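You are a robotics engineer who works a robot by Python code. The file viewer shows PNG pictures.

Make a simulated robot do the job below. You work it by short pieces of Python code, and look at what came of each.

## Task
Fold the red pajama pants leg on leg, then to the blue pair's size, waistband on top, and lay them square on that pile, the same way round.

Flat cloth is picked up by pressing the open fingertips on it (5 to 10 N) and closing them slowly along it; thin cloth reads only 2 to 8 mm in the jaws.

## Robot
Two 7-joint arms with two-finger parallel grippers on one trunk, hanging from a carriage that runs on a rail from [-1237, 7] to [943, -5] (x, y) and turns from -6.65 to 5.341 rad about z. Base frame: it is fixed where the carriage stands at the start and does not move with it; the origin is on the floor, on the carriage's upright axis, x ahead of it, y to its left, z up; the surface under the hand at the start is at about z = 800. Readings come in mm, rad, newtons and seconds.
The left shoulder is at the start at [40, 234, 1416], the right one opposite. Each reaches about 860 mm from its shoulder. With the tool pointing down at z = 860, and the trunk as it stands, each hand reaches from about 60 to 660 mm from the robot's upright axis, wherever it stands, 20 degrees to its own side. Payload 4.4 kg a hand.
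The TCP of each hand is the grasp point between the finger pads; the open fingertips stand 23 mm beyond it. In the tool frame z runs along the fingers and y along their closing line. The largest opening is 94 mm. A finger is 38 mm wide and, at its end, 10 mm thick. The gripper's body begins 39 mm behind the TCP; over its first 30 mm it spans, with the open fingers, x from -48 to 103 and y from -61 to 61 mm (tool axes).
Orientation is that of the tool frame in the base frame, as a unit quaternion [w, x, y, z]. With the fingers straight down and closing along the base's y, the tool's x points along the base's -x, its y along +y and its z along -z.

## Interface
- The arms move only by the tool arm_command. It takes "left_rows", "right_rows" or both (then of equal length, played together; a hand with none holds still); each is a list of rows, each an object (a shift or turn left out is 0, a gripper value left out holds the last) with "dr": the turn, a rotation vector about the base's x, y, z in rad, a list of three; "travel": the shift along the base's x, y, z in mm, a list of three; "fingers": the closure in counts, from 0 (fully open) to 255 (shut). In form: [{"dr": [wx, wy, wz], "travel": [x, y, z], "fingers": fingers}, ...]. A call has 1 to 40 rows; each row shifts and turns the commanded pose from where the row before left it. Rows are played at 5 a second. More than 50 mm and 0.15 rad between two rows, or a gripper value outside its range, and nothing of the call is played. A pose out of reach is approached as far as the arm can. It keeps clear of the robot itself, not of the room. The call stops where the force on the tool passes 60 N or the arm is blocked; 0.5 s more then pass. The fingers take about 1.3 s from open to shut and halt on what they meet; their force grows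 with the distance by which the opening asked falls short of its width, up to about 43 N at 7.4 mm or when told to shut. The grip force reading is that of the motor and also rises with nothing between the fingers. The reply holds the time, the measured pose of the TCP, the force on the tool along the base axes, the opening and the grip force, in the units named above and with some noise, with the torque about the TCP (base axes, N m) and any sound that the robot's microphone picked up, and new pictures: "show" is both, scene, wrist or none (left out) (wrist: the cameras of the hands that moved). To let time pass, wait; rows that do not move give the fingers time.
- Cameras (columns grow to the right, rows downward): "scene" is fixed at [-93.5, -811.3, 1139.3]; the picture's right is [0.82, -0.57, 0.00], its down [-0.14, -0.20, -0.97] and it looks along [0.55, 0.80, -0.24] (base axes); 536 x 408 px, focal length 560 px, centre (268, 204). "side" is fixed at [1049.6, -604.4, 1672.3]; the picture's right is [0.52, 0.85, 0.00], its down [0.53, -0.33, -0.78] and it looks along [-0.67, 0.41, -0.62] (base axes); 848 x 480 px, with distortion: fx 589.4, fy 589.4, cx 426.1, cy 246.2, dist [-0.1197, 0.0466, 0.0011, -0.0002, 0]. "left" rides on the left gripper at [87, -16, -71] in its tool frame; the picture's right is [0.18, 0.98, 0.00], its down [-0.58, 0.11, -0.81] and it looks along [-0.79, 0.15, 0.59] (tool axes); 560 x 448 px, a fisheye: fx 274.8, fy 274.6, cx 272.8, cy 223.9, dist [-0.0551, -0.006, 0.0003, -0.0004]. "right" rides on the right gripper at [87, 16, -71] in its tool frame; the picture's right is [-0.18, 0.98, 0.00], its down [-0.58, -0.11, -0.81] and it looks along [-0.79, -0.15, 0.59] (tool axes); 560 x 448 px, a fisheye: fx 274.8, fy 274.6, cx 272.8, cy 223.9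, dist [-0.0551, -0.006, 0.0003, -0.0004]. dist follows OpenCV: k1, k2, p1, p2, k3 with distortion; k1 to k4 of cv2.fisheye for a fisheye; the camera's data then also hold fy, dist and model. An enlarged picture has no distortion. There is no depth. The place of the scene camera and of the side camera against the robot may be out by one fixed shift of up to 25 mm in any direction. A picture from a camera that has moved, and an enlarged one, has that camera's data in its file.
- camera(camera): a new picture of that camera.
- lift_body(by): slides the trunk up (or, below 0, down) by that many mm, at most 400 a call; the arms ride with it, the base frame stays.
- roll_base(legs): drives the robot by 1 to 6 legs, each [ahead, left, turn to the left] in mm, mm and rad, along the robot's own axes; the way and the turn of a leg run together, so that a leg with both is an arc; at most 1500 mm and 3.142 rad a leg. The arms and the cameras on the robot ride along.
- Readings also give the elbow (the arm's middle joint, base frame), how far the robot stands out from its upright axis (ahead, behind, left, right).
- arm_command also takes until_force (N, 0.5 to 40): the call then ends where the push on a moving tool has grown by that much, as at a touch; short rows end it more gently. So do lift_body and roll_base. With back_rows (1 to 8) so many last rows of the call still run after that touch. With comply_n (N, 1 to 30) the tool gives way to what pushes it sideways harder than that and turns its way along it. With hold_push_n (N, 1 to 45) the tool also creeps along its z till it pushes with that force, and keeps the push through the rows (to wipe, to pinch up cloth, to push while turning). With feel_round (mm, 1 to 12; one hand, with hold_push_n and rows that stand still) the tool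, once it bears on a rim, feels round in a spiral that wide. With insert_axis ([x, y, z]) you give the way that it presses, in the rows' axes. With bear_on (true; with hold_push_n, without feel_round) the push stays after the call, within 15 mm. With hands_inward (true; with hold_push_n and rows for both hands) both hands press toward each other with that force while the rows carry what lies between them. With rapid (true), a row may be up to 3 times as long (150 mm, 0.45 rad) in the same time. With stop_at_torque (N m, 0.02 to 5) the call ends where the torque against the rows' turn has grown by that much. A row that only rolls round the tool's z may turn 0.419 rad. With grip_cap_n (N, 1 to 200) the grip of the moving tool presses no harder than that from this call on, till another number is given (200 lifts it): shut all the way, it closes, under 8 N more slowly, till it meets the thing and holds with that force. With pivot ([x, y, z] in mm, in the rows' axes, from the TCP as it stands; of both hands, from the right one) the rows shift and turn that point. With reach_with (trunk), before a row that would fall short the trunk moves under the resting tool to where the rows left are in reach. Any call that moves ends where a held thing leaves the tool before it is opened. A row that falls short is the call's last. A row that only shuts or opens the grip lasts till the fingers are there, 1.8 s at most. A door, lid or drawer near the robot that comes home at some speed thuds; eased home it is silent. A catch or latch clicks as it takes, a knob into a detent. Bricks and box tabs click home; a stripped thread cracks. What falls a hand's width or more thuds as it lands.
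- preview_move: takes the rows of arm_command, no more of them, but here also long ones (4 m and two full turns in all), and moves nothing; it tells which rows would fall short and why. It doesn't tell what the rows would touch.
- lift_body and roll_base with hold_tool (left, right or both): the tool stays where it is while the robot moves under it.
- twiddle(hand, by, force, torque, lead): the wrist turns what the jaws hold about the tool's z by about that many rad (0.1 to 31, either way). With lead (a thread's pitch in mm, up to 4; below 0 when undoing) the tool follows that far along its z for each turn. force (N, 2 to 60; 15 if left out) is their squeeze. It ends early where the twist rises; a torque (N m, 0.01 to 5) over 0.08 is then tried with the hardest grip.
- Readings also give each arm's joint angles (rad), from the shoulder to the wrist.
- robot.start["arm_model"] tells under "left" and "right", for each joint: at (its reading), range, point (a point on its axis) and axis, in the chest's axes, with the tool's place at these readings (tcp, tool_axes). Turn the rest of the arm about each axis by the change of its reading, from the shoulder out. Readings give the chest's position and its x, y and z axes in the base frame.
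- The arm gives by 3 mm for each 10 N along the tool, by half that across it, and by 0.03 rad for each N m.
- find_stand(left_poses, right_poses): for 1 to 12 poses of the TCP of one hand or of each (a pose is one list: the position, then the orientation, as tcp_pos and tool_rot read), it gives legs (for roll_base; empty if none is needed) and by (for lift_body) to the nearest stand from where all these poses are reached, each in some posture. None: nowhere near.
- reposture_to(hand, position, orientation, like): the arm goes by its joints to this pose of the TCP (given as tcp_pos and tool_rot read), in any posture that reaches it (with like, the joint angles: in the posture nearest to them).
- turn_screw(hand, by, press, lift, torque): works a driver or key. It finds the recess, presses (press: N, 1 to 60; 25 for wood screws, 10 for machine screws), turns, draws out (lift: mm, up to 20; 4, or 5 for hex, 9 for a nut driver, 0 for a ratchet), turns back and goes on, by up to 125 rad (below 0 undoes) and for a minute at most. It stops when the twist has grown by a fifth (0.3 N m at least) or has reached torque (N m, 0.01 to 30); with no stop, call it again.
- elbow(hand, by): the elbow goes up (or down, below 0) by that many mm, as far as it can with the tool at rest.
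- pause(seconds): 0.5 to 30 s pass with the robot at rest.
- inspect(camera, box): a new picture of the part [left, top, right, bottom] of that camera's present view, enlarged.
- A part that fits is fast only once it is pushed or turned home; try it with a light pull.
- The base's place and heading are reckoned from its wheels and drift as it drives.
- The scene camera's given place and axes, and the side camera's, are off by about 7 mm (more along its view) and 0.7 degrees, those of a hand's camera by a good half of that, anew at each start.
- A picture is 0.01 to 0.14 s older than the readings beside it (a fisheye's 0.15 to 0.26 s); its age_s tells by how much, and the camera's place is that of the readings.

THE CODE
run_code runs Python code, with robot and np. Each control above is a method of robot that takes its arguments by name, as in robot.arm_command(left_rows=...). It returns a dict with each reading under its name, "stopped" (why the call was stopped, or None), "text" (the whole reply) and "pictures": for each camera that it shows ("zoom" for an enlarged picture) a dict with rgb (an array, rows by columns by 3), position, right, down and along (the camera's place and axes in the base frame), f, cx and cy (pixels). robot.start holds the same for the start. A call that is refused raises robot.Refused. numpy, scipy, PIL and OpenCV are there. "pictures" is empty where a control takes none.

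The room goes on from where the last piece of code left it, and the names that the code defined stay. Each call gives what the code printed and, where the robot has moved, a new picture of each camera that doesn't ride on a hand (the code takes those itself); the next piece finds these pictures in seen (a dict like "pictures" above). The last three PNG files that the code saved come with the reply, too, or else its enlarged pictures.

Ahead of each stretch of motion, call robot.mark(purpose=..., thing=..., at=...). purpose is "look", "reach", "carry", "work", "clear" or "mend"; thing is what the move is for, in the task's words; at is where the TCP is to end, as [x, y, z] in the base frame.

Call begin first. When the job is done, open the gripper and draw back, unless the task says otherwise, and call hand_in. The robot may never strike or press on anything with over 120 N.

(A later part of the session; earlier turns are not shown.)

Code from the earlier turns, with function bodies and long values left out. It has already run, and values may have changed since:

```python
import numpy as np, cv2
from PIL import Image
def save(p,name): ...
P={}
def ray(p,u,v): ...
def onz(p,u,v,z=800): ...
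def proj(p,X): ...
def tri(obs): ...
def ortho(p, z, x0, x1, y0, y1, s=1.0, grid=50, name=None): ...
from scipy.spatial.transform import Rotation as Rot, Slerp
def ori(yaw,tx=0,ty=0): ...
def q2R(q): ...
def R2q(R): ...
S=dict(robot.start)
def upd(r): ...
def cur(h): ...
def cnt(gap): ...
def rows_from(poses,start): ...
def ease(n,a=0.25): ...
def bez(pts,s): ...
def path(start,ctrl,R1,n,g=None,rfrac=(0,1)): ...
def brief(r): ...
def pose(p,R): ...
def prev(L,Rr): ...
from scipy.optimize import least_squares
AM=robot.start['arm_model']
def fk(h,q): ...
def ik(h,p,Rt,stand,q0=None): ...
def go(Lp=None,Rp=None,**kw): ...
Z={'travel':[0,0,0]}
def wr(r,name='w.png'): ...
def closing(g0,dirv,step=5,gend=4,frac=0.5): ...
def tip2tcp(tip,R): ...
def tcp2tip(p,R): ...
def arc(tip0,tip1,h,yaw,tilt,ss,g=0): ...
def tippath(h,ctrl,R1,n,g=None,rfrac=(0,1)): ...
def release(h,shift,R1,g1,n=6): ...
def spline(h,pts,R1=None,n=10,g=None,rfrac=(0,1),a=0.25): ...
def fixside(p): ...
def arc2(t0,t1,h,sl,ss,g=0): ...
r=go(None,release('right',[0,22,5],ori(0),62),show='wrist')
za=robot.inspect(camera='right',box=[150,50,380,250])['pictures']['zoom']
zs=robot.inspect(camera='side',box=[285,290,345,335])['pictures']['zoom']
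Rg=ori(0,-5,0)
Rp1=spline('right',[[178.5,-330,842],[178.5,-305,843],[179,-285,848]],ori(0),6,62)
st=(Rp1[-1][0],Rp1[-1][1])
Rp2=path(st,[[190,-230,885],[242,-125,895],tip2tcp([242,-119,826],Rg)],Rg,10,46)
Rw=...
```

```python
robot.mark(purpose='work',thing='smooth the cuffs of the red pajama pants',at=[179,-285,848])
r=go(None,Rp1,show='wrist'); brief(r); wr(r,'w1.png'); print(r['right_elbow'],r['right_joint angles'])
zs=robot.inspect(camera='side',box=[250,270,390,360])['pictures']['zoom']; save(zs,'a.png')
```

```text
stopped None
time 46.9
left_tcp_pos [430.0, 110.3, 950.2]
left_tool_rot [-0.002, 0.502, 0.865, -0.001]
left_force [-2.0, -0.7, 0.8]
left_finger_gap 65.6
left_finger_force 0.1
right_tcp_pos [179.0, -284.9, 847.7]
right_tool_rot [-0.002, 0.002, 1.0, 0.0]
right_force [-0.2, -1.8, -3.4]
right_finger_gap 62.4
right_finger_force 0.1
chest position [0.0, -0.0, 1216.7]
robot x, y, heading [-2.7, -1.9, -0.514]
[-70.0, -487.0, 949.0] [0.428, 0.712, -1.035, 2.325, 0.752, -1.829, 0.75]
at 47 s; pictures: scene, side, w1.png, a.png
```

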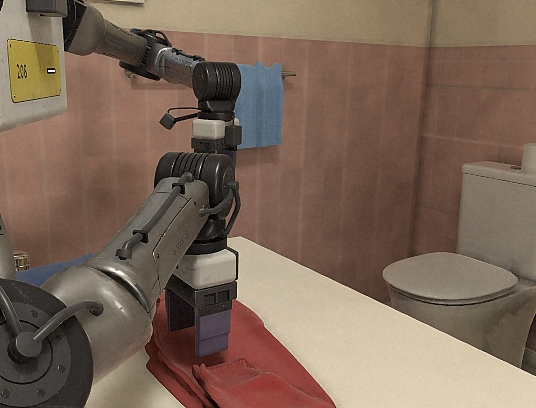

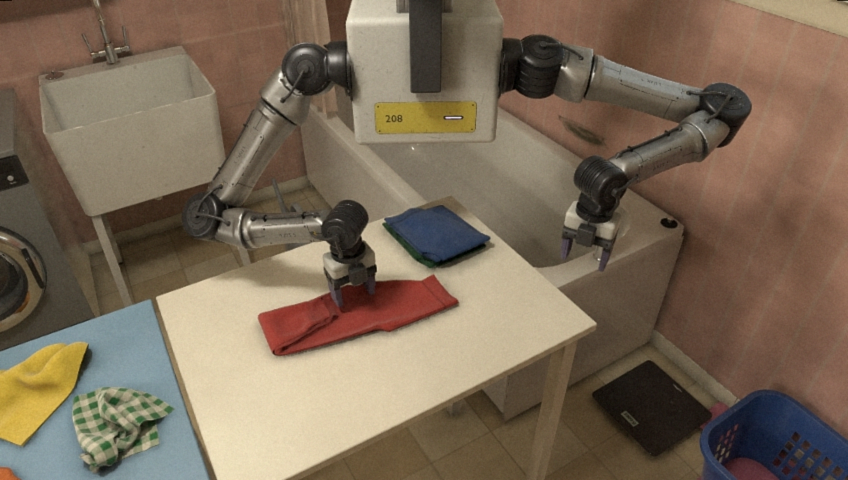

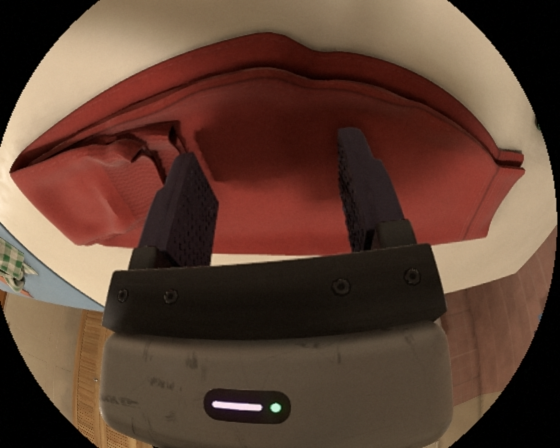

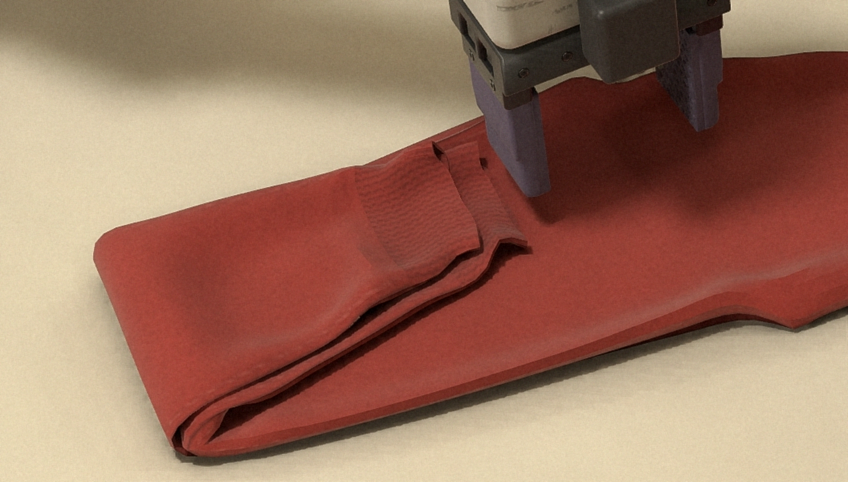

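```python
def track(h,q0,poses,stand):
    x,hd,z=stand; Rc=Rot.from_rotvec([0,0,hd]).as_matrix(); rg=np.array(AM[h]['range']); q=np.array(q0,float); out=[]
    for p,Rt in poses:
        pc=Rc.T@(np.array(p,float)-[x,0,z]); Rr_=Rc.T@Rt.as_matrix(); qp=q.copy()
        def f(qq):
            P_,R_,_=fk(h,qq); return np.r_[P_-pc,300*Rot.from_matrix(R_@Rr_.T).as_rotvec(),3*(qq-qp)]
        s=least_squares(f,np.clip(q,rg[:,0]+.051,rg[:,1]-.051),bounds=(rg[:,0]+.05,rg[:,1]-.05),max_nfev=40); q=s.x
        pts=fk(h,q)[2]; out.append((q.copy(),np.linalg.norm(s.fun[:6]),Rc@pts[3]+[x,0,z]))
    return out
q0=S['right_joint angles']
for z in (1217,1290,1330):
    ps=[(p,R) for p,R,g in Rp2]+[(tip2tcp([242,-119,803],Rg),Rg),(tip2tcp([242,-135,803],ori(0,-9)),ori(0,-9))]
    o=track('right',q0,ps,(0,-0.514,z)); print(z,np.round(o[-2][0],2),round(o[-2][1],1),np.round(o[-2][2]),np.round(o[-1][2]))
sd=fixside(P['side'])
for nm,u,v,z in [('sink leg R',245,265,0),('sink leg L',128,305,0),('sink rim FR',213,90,850),('sink rim FL',45,135,850),('post',325,110,560),('tub corner',300,90,560),('can',298,240,0)]:
    print(nm,np.round(onz(sd,u,v,z)))
def side_R(pitch,camside):
    # fingers point along +x, pitched down; closing line vertical; camera to +y (camside=1) or -y
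    zt=np.array([np.cos(np.radians(pitch)),0,-np.sin(np.radians(pitch))]); xt=np.array([0,camside,0.]); yt=np.cross(zt,xt)
    return Rot.from_matrix(np.stack([xt,yt,zt],1))
for cs in (1,-1):
    ps=[pose([-150,-385,815],side_R(10,cs)),pose([-85,-385,808],side_R(10,cs)),pose([0,-385,1000],side_R(35,cs)),pose([150,-20,1020],side_R(45,cs)),pose([0,-20,855],side_R(25,cs)),pose([-80,-20,880],side_R(25,cs))]
    print(cs,robot.find_stand(right_poses=ps)['text'])
```

```text
1217 [ 0.71  0.24 -1.52  2.07  0.71 -1.88  1.18] 0.0 [ 103. -395.  938.] [ 106. -400.  943.]
1290 [ 0.4   0.23 -1.33  1.91  0.4  -1.84  0.87] 0.0 [  26. -346.  951.] [  29. -352.  954.]
1330 [ 0.36  0.22 -1.33  1.8   0.35 -1.73  0.83] 0.0 [  15. -338.  985.] [  17. -344.  988.]
sink leg R [-1061.  -289.     0.]
sink leg L [-1069.  -796.     0.]
sink rim FR [-975. -269.  850.]
sink rim FL [-946. -816.  850.]
post [-1190.   215.   560.]
tub corner [-1449.   202.   560.]
can [-1106.   -20.     0.]
1 legs: [[-91.6, -51.3, 0.0]]
by: 100.0
-1 legs: [[-91.6, -51.3, 0.0]]
by: 100.0
at 47 s; pictures: scene, side
```

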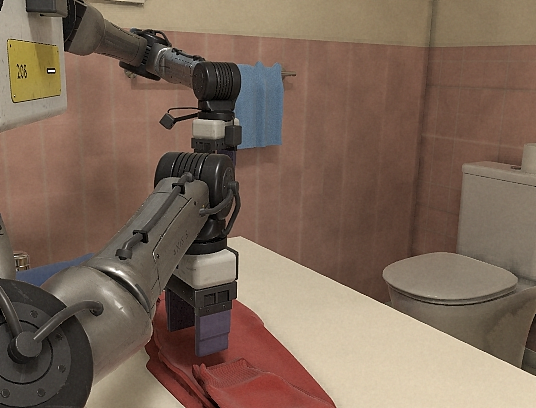

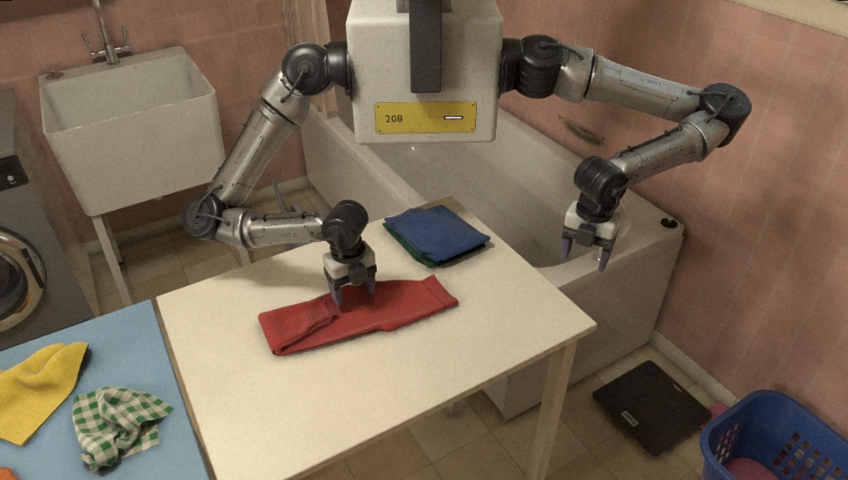

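```python
robot.mark(purpose='reach',thing='waistband of the red pajama pants',at=[242,-121,827])
r=upd(robot.lift_body(by=80))
Rp2=path(cur('right'),[[240,-130,925],tip2tcp([242,-119,826],Rg)],Rg,9,46)
pv=robot.preview_move(right_rows=rows_from(Rp2,cur('right')))['text']; print(pv)
if 'every row' in pv:
    r=go(None,Rp2,show='wrist'); brief(r); wr(r,'w1.png'); print(r['right_elbow'],r['right_joint angles'])
    PR=r['pictures']['right']
    za=robot.inspect(camera='right',box=[160,50,400,250])['pictures']['zoom']; save(za,'z.png')
    ortho(PR,805,150,330,-220,-40,4,grid=10,name='o.png');
```

```text
every row is in reach
stopped None
time 50.6
left_tcp_pos [429.9, 110.6, 1030.3]
left_tool_rot [-0.002, 0.502, 0.865, -0.001]
left_force [-1.5, -0.4, 1.3]
left_finger_gap 65.6
left_finger_force 0.0
right_tcp_pos [242.5, -117.1, 849.1]
right_tool_rot [0.002, -0.001, 0.999, -0.042]
right_force [-0.1, -0.6, -1.1]
right_finger_gap 46.2
right_finger_force 0.1
chest position [-0.0, 0.1, 1296.3]
robot x, y, heading [-2.7, -1.9, -0.514]
[84.0, -389.9, 1002.0] [0.653, 0.253, -1.564, 1.946, 0.618, -1.747, 1.117]
at 51 s; pictures: scene, side, w1.png, z.png, o.png
```

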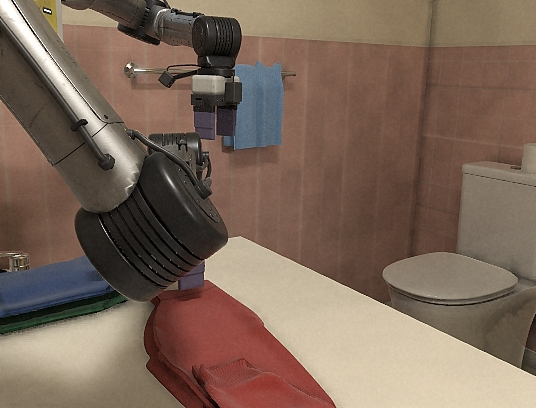

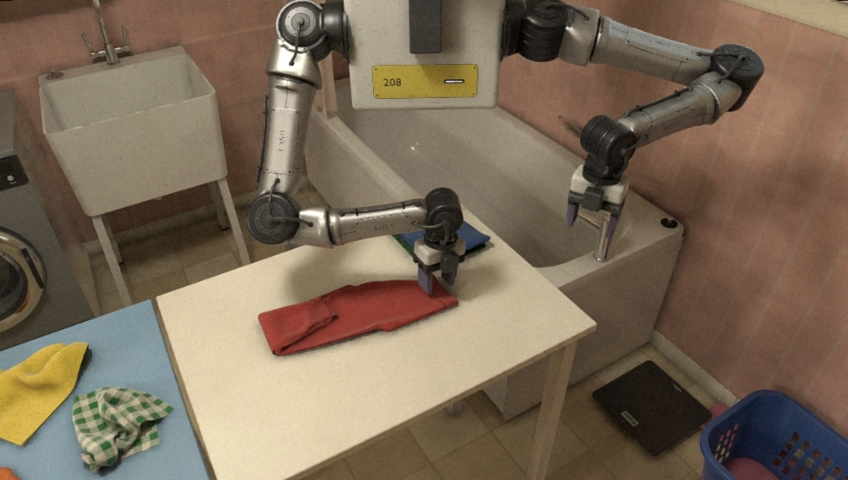

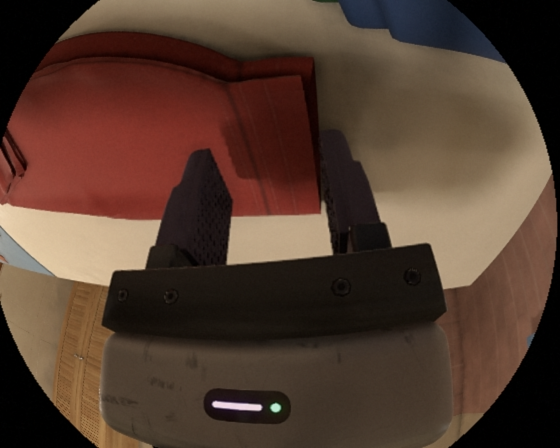

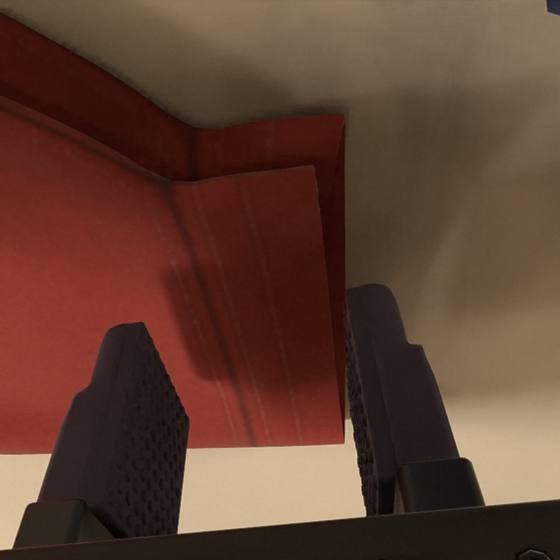

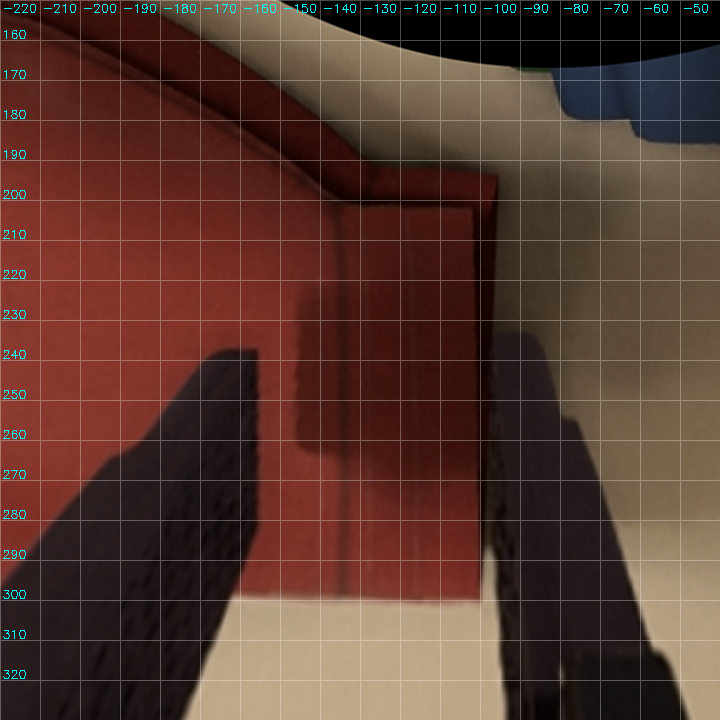

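```python
Rg=ori(0,-5.3,0)
r=go(None,path(cur('right'),[tip2tcp([243,-117,806],Rg)],Rg,3,46))
r=upd(robot.arm_command(right_rows=[Z]*4,hold_push_n=7)); print(r['right_tcp_pos'],r['right_force'],r['right_moment'],r['stopped'])
rows=closing(46,[0,-1,0],gend=8)
for x in rows[:7]: x['dr']=[-np.radians(0.6),0,0]; x['travel'][1]+=0.25
r=upd(robot.arm_command(right_rows=rows,hold_push_n=7,show='wrist')); brief(r); wr(r,'w1.png')
za=robot.inspect(camera='right',box=[180,60,380,230])['pictures']['zoom']; save(za,'z.png')
a=robot.inspect(camera='side',box=[370,245,490,325])['pictures']['zoom']; save(a,'a.png')
```

```text
[243.1, -115.0, 825.9] [-0.4, 0.5, 8.0] [-0.04, -0.11, 0.16] None
stopped None
time 54.7
left_tcp_pos [430.0, 110.4, 1030.3]
left_tool_rot [-0.002, 0.502, 0.865, -0.001]
left_force [-0.7, -1.3, 0.2]
left_finger_gap 65.6
left_finger_force 0.0
right_tcp_pos [242.9, -131.3, 828.6]
right_tool_rot [-0.004, -0.001, 0.997, -0.082]
right_force [-0.5, 1.7, 7.5]
right_finger_gap 6.2
right_finger_force 32.0
chest position [0.2, -0.1, 1296.2]
robot x, y, heading [-2.7, -1.9, -0.514]
at 55 s; pictures: scene, side, w1.png, z.png, a.png
```

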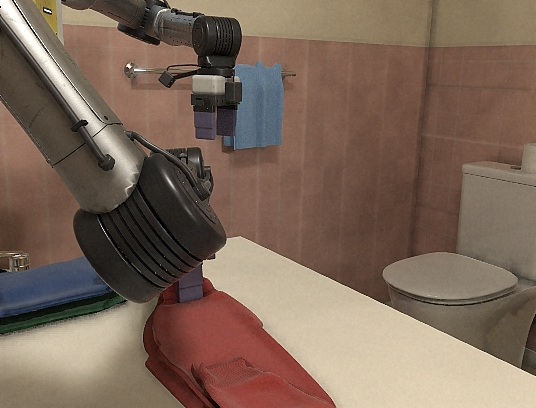

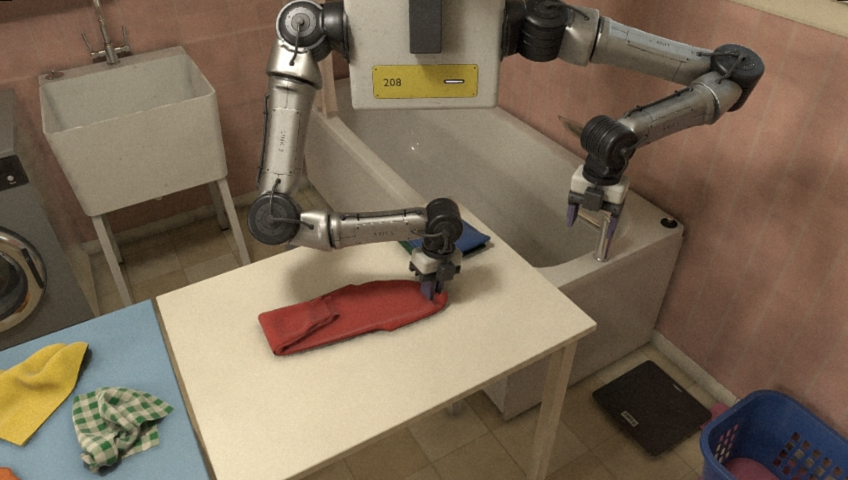

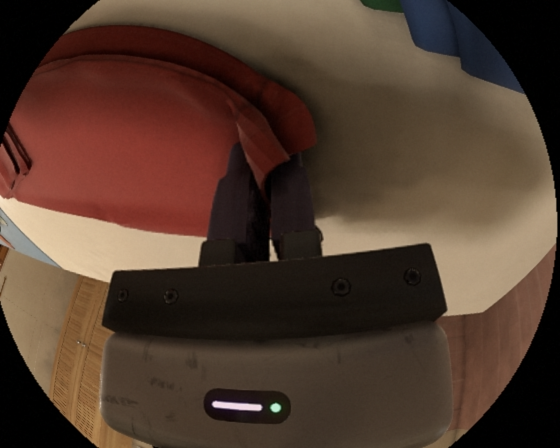

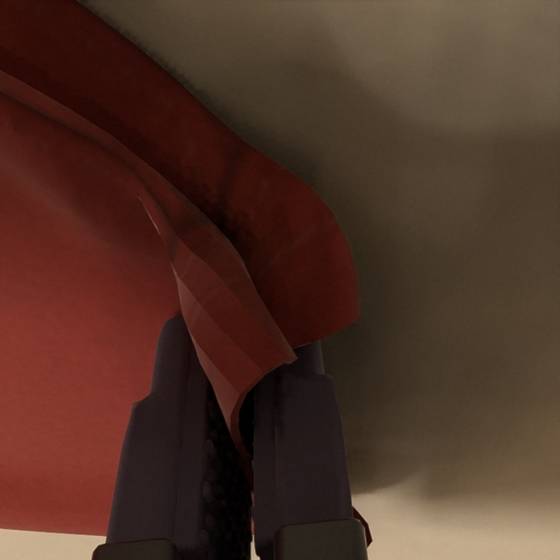

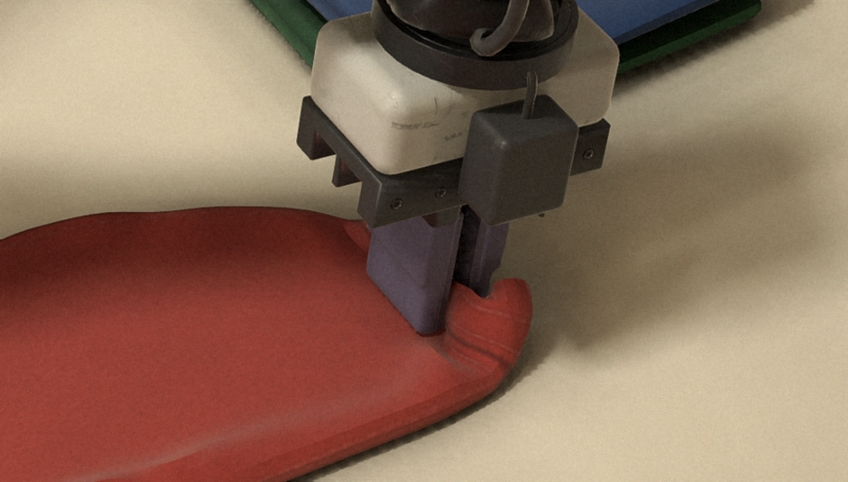

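```python
t0=tcp2tip(*cur('right')); print(t0)
t1=np.array([243,-447,834.])
Rs_=cur('right')[1]; Re=ori(0,10,0); sl=Slerp([0,1],Rot.concatenate([Rs_,Re]))
ss=0.6*ease(13)
Rp=arc2(t0,t1,112,sl,ss)
robot.mark(purpose='work',thing='fold the waist third of the red pajama pants',at=[float(a) for a in tip2tcp(t1,Re)])
r=go(None,Rp,show='wrist'); brief(r); wr(r,'w1.png')
zs=robot.inspect(camera='side',box=[240,220,460,370])['pictures']['zoom']; save(zs,'a.png')
```

```text
[ 242.72045866 -135.05804946  805.90980764]
stopped None
time 57.8
left_tcp_pos [429.9, 110.3, 1030.3]
left_tool_rot [-0.002, 0.502, 0.865, -0.001]
left_force [-1.7, -0.4, 0.3]
left_finger_gap 65.6
left_finger_force 0.2
right_tcp_pos [242.5, -323.9, 949.2]
right_tool_rot [-0.002, 0.001, 1.0, 0.017]
right_force [0.9, 0.3, -2.4]
right_finger_gap 6.2
right_finger_force 31.3
chest position [-0.0, -0.1, 1296.1]
robot x, y, heading [-2.7, -1.9, -0.514]
at 58 s; pictures: scene, side, w1.png, a.png
```

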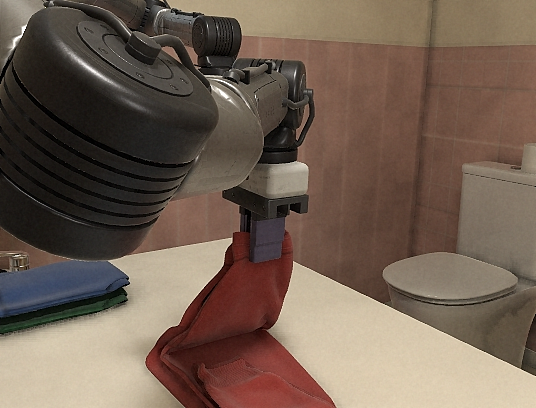

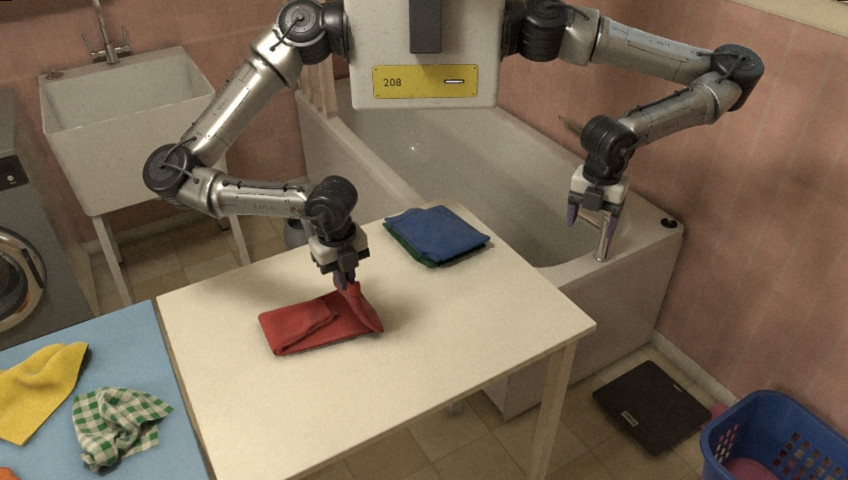

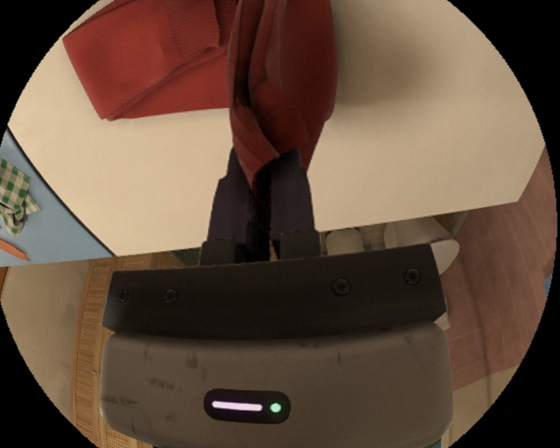

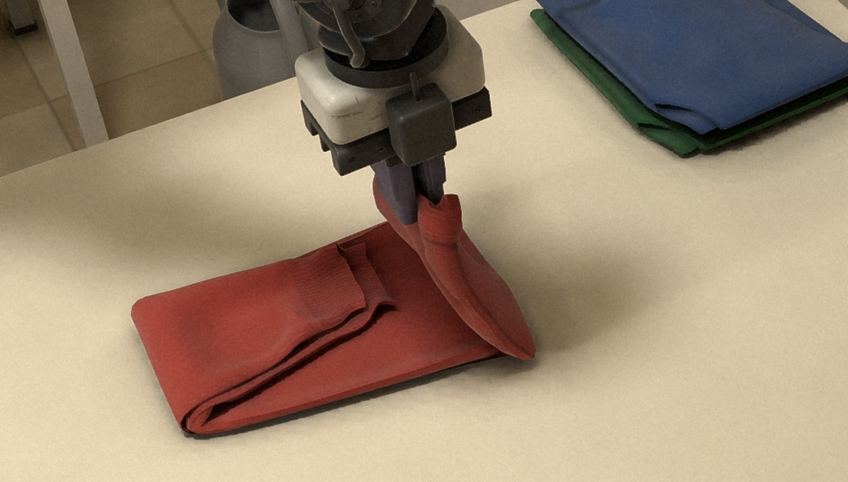

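```python
Re=ori(0,18,0)
Rp=tippath('right',[[243,-385,905],[243,-446,835]],Re,10,0)
r=go(None,Rp,show='wrist'); brief(r); wr(r,'w1.png'); PR=r['pictures']['right']
zs=robot.inspect(camera='side',box=[240,250,420,370])['pictures']['zoom']; save(zs,'a.png')
ortho(fixside(zs),815,80,330,-540,-240,3,grid=20,name='os.png');
```

```text
stopped None
time 60.4
left_tcp_pos [429.8, 110.5, 1030.3]
left_tool_rot [-0.002, 0.502, 0.865, -0.001]
left_force [-2.5, -0.7, 1.0]
left_finger_gap 65.6
left_finger_force 0.2
right_tcp_pos [243.3, -452.4, 857.2]
right_tool_rot [0.003, 0.0, 0.987, 0.159]
right_force [-1.8, -0.8, -2.1]
right_finger_gap 5.9
right_finger_force 30.9
chest position [-0.0, 0.0, 1296.1]
robot x, y, heading [-2.7, -1.9, -0.514]
at 60 s; pictures: scene, side, w1.png, a.png, os.png
```

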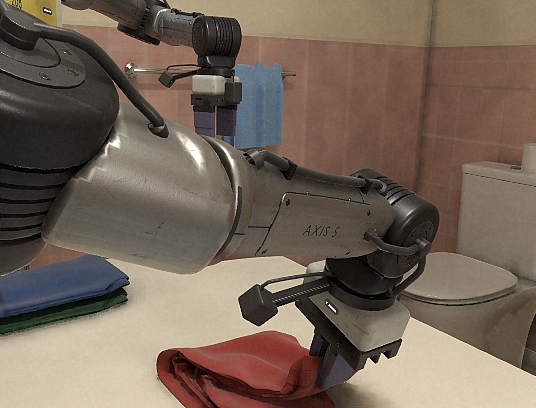

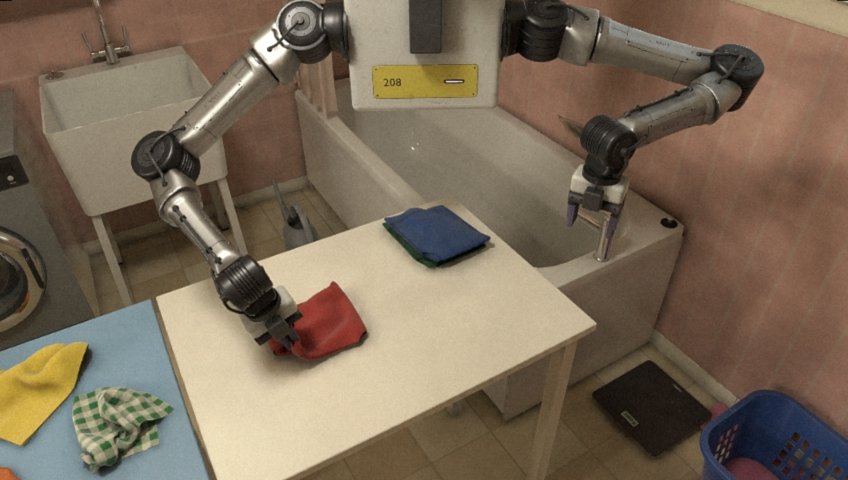

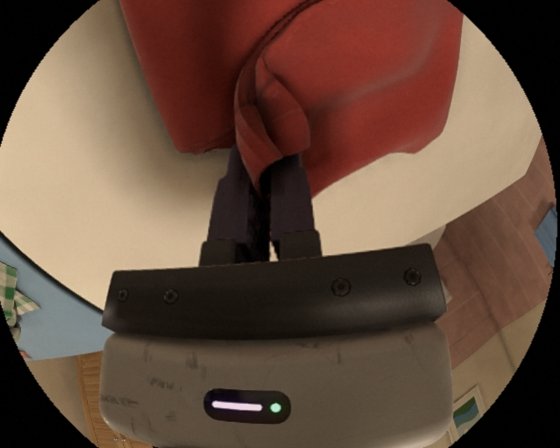

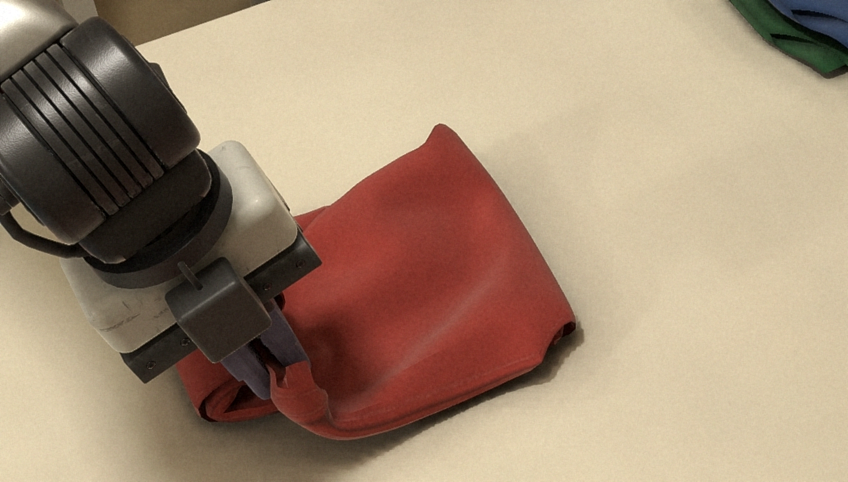

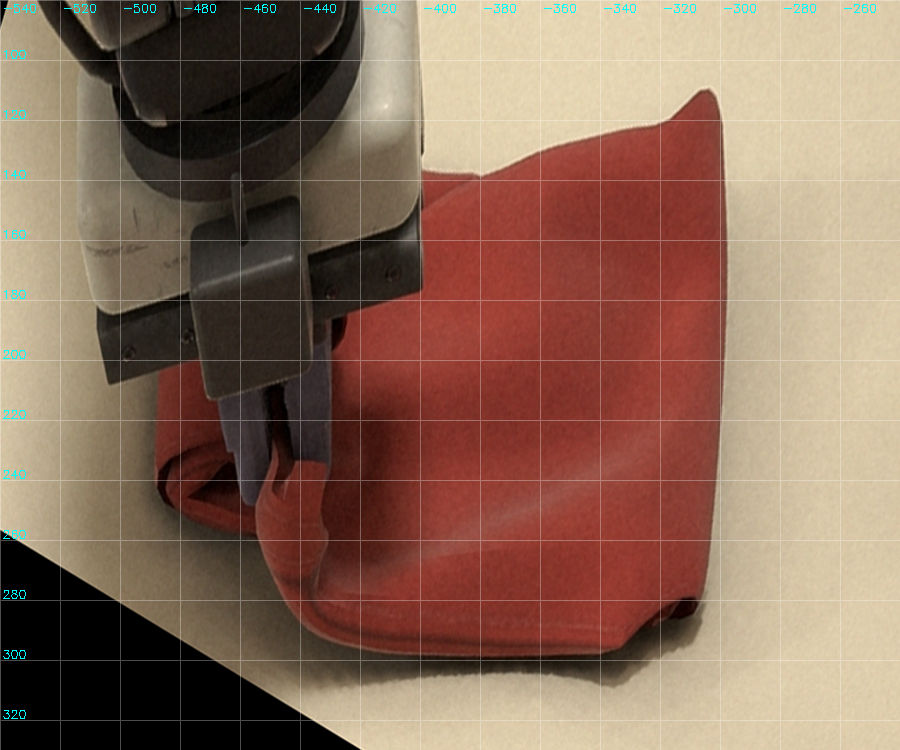

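```python
robot.mark(purpose='clear',thing='waistband of the red pajama pants',at=[243,-470,860])
r=go(None,release('right',[0,-25,1],ori(0),66),show='wrist'); brief(r); wr(r,'w1.png')
za=robot.inspect(camera='right',box=[150,30,400,250])['pictures']['zoom']; save(za,'z.png')
zs=robot.inspect(camera='side',box=[245,275,385,370])['pictures']['zoom']; save(zs,'a.png')
```

```text
stopped None
time 61.9
left_tcp_pos [429.8, 110.5, 1030.3]
left_tool_rot [-0.002, 0.502, 0.865, -0.001]
left_force [-1.3, -0.2, 1.0]
left_finger_gap 65.6
left_finger_force 0.1
right_tcp_pos [243.3, -470.2, 859.1]
right_tool_rot [-0.003, 0.001, 1.0, -0.001]
right_force [1.4, -0.2, -2.4]
right_finger_gap 65.9
right_finger_force 0.1
chest position [-0.0, 0.0, 1296.1]
robot x, y, heading [-2.7, -1.9, -0.514]
at 62 s; pictures: scene, side, w1.png, z.png, a.png
```

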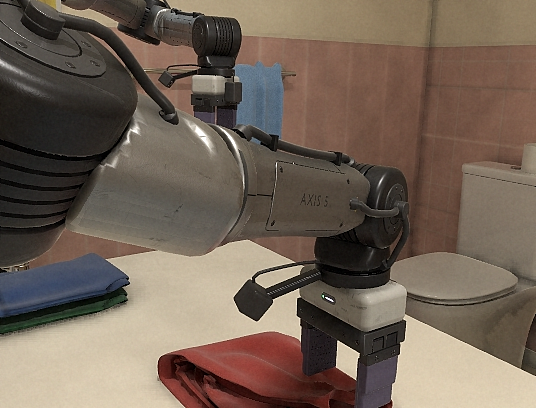

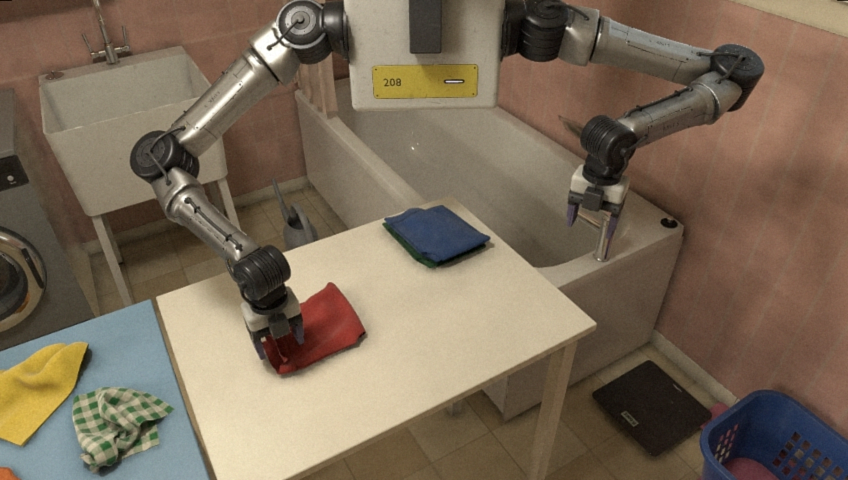

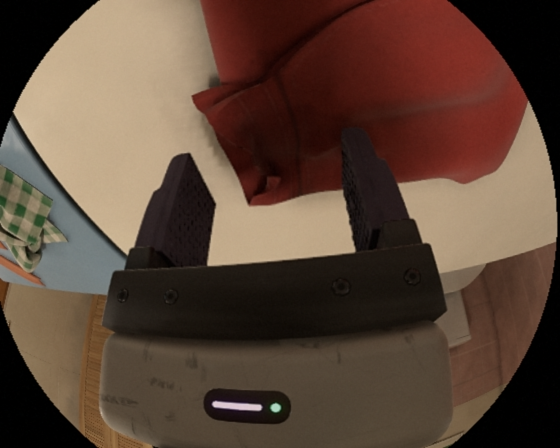

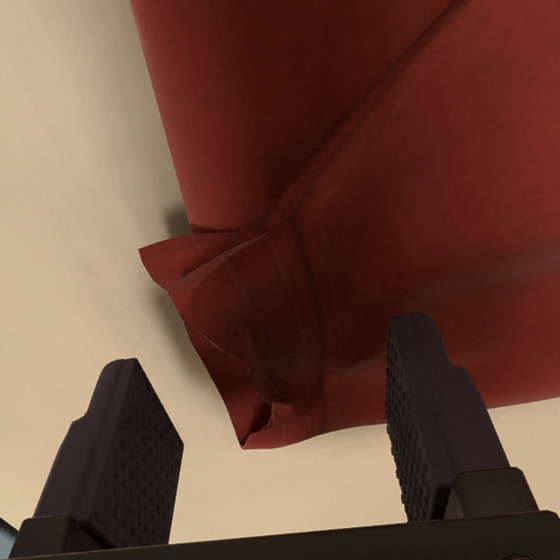

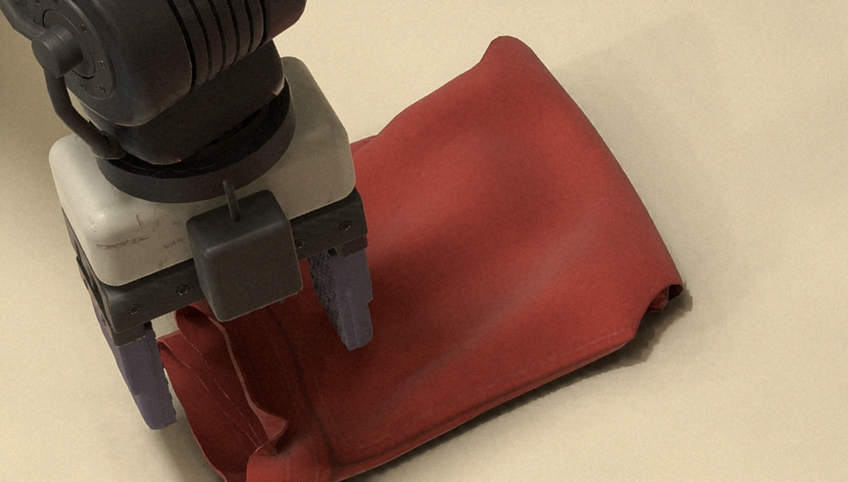

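```python
PR=r['pictures']['right']
z1=robot.inspect(camera='scene',box=[270,330,410,408])['pictures']['zoom']; save(z1,'a.png')
z2=robot.inspect(camera='side',box=[250,310,340,385])['pictures']['zoom']; save(z2,'b.png')
ortho(PR,822,130,330,-540,-380,4,grid=10,name='o.png');
```

```text
at 62 s; pictures: a.png, b.png, o.png
```

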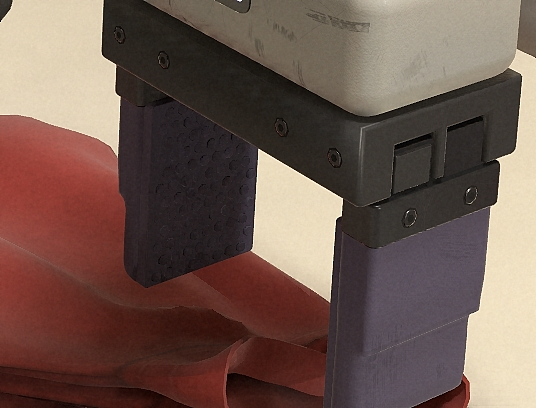

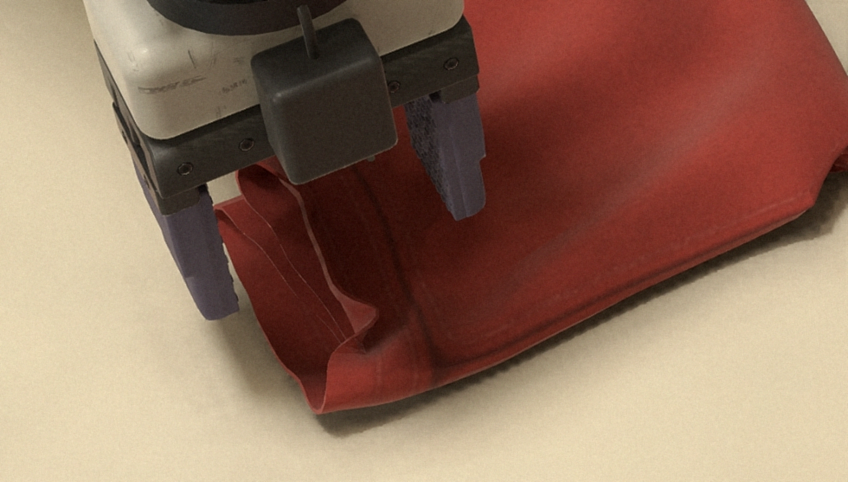

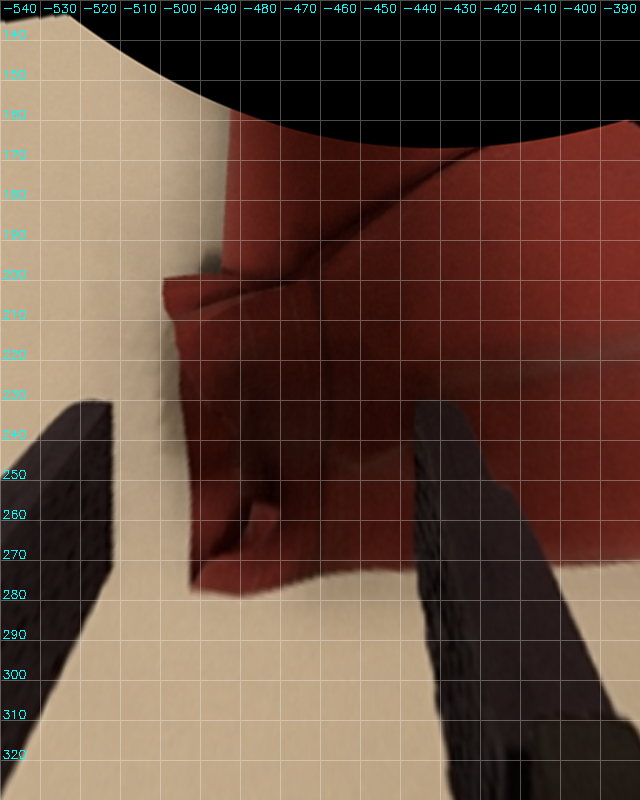

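```python
def finger_pts(h,gap=None):
    p,R=cur(h); M=R.as_matrix(); g=(gap or S[h+'_finger_gap'])/2; out=[]
    for sy in (-1,1):
        out.append([p+M@np.array([x,sy*y,23]) for x,y in ((-19,g),(19,g),(19,g+10),(-19,g+10))])
    return out
def draw(p,polys,name,col=(0,255,0)):
    im=np.ascontiguousarray(p['rgb'].copy())
    for pl in polys:
        cv2.polylines(im,[np.round(proj(p,np.array(pl))*16).astype(np.int32)],True,col,1,cv2.LINE_AA,4)
    Image.fromarray(im).save(name)
draw(fixside(z2),finger_pts('right'),'b.png'); draw(z1,finger_pts('right'),'a.png'); draw(za,finger_pts('right'),'z.png')
print(tri([(fixside(z2),377,315),(za,290,403)]))
print(tri([(fixside(z2),316,413),(za,243,448)]))
print(tri([(fixside(z2),214,208),(za,139,250)]))
print(tri([(fixside(z2),237,174),(za,168,291)]))
```

```text
(array([ 266.5176414 , -469.58116736,  813.35452595]), [0.01626011208253144, 0.016260112082604774])
(array([ 290.80727989, -495.77574228,  810.92721321]), [2.087723015072315, 2.0877230150723673])
(array([ 202.94991404, -498.37112652,  816.98146588]), [0.7150777843605941, 0.715077784360678])
(array([ 207.33194354, -489.94875084,  831.53318977]), [0.6872680964902124, 0.6872680964902635])
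at 62 s; pictures: b.png, a.png, z.png
```

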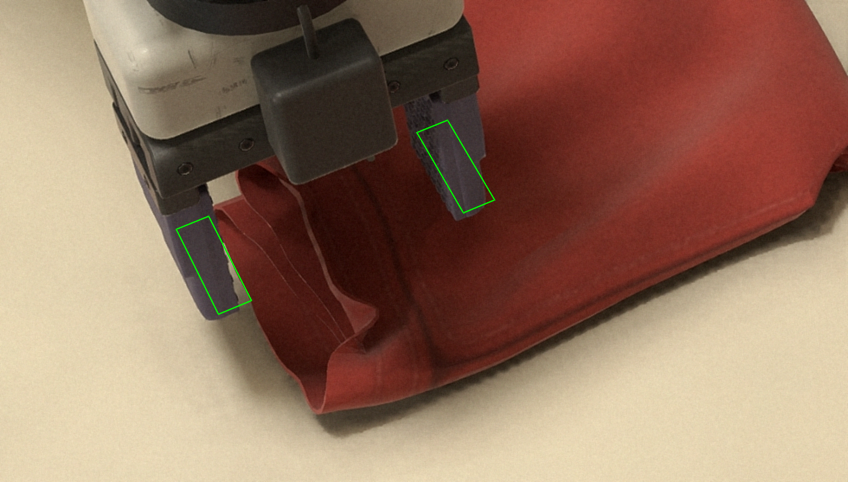

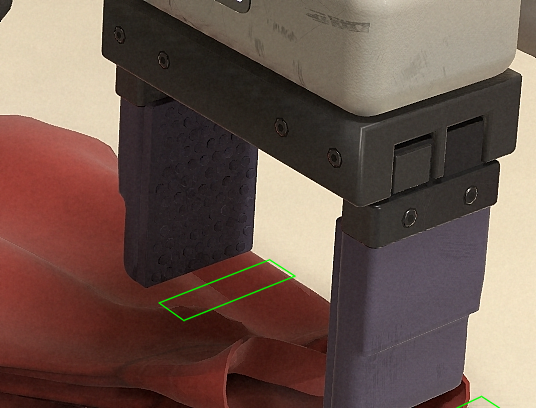

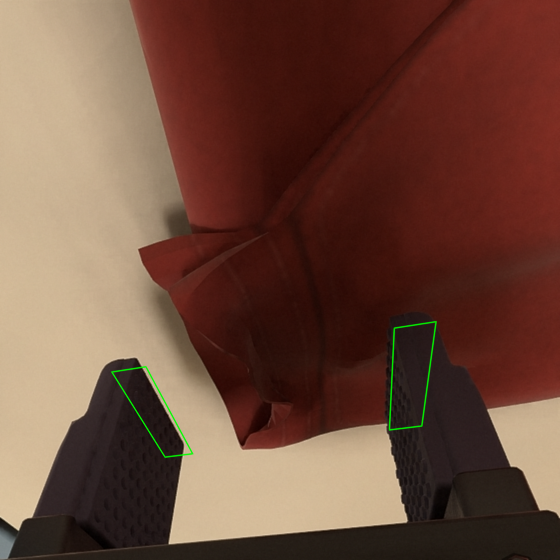

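```python
def fixside(p):
    q=dict(p); q['position']=np.array(p['position'])+np.array([-22.5,-17.5,0]); return q
z1c=dict(z1); z1c['cx']=z1['cx']-38; z1c['cy']=z1['cy']-22
draw(z1c,finger_pts('right'),'a.png')
big=robot.inspect(camera='right',box=[235,140,305,215])['pictures']['zoom']; save(big,'z.png')
z3=robot.inspect(camera='side',box=[268,325,308,378])['pictures']['zoom']; save(z3,'b.png')
print(tri([(fixside(z2),377,315),(z1c,255,337)]))
print(tri([(fixside(z2),377,315),(z1c,178,308)]))
print(tri([(fixside(z2),237,174),(z1c,232,372)]))
print(proj(z1c,[[266,-469,813],[266,-469,825],[207,-490,831],[203,-498,817]]))
```

```text
(array([ 257.86371906, -456.76418063,  813.9224849 ]), [11.927104321520053, 11.927104321520165])
(array([ 249.06357007, -448.48775922,  813.89385107]), [21.823365813204852, 21.823365813204987])
(array([ 214.69487137, -485.11647844,  841.58110509]), [3.839072094272922, 3.83907209427293])
[[348.53183655 383.69789391]
 [350.61295823 342.14825245]
 [233.01099125 445.22781395]
 [241.46924525 522.81286547]]
at 62 s; pictures: a.png, z.png, b.png
```

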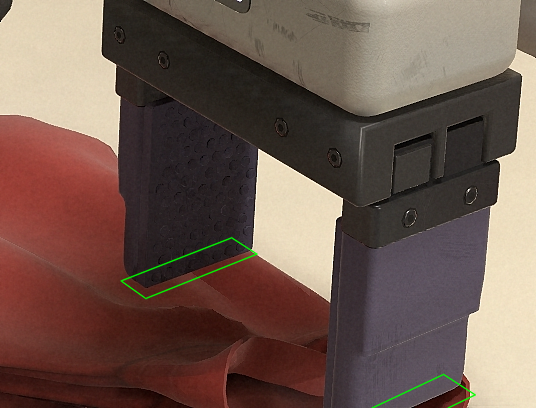

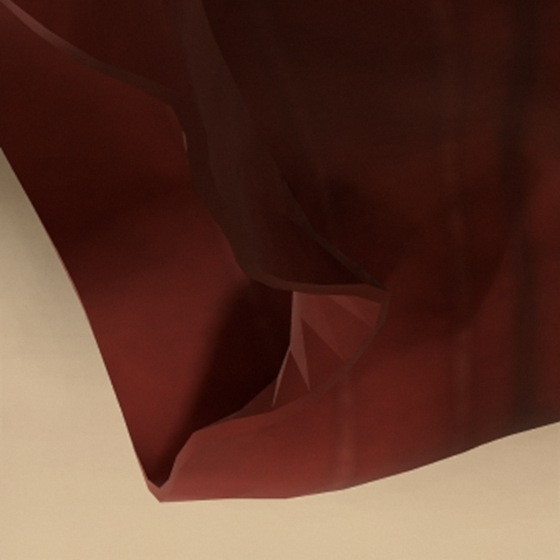

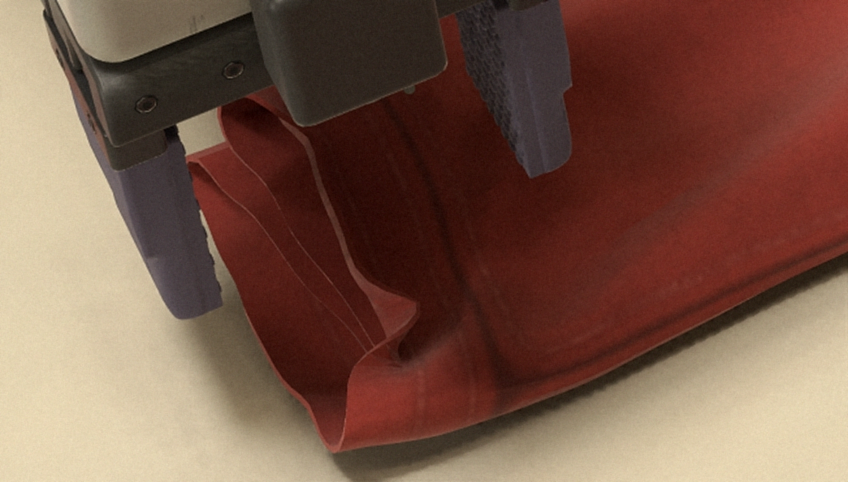

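```python
for a_,b_ in [((416,305),(388,293)),((358,280),(250,276)),((333,451),(160,500)),((399,362),(310,392)),((310,140),(172,105))]:
    X,e=tri([(fixside(z3),*a_),(big,*b_)]); print(np.round(X,1),np.round(e,1))
```

```text
[ 266.1 -467.8  814.6] [0.7 0.7]
[ 257.6 -477.   819.7] [1. 1.]
[ 291.4 -494.5  811.3] [0.6 0.6]
[ 277.6 -476.2  813.3] [0.8 0.8]
[ 229.1 -475.   835.1] [1.4 1.4]
at 62 s; pictures: none, as the robot has not moved
```

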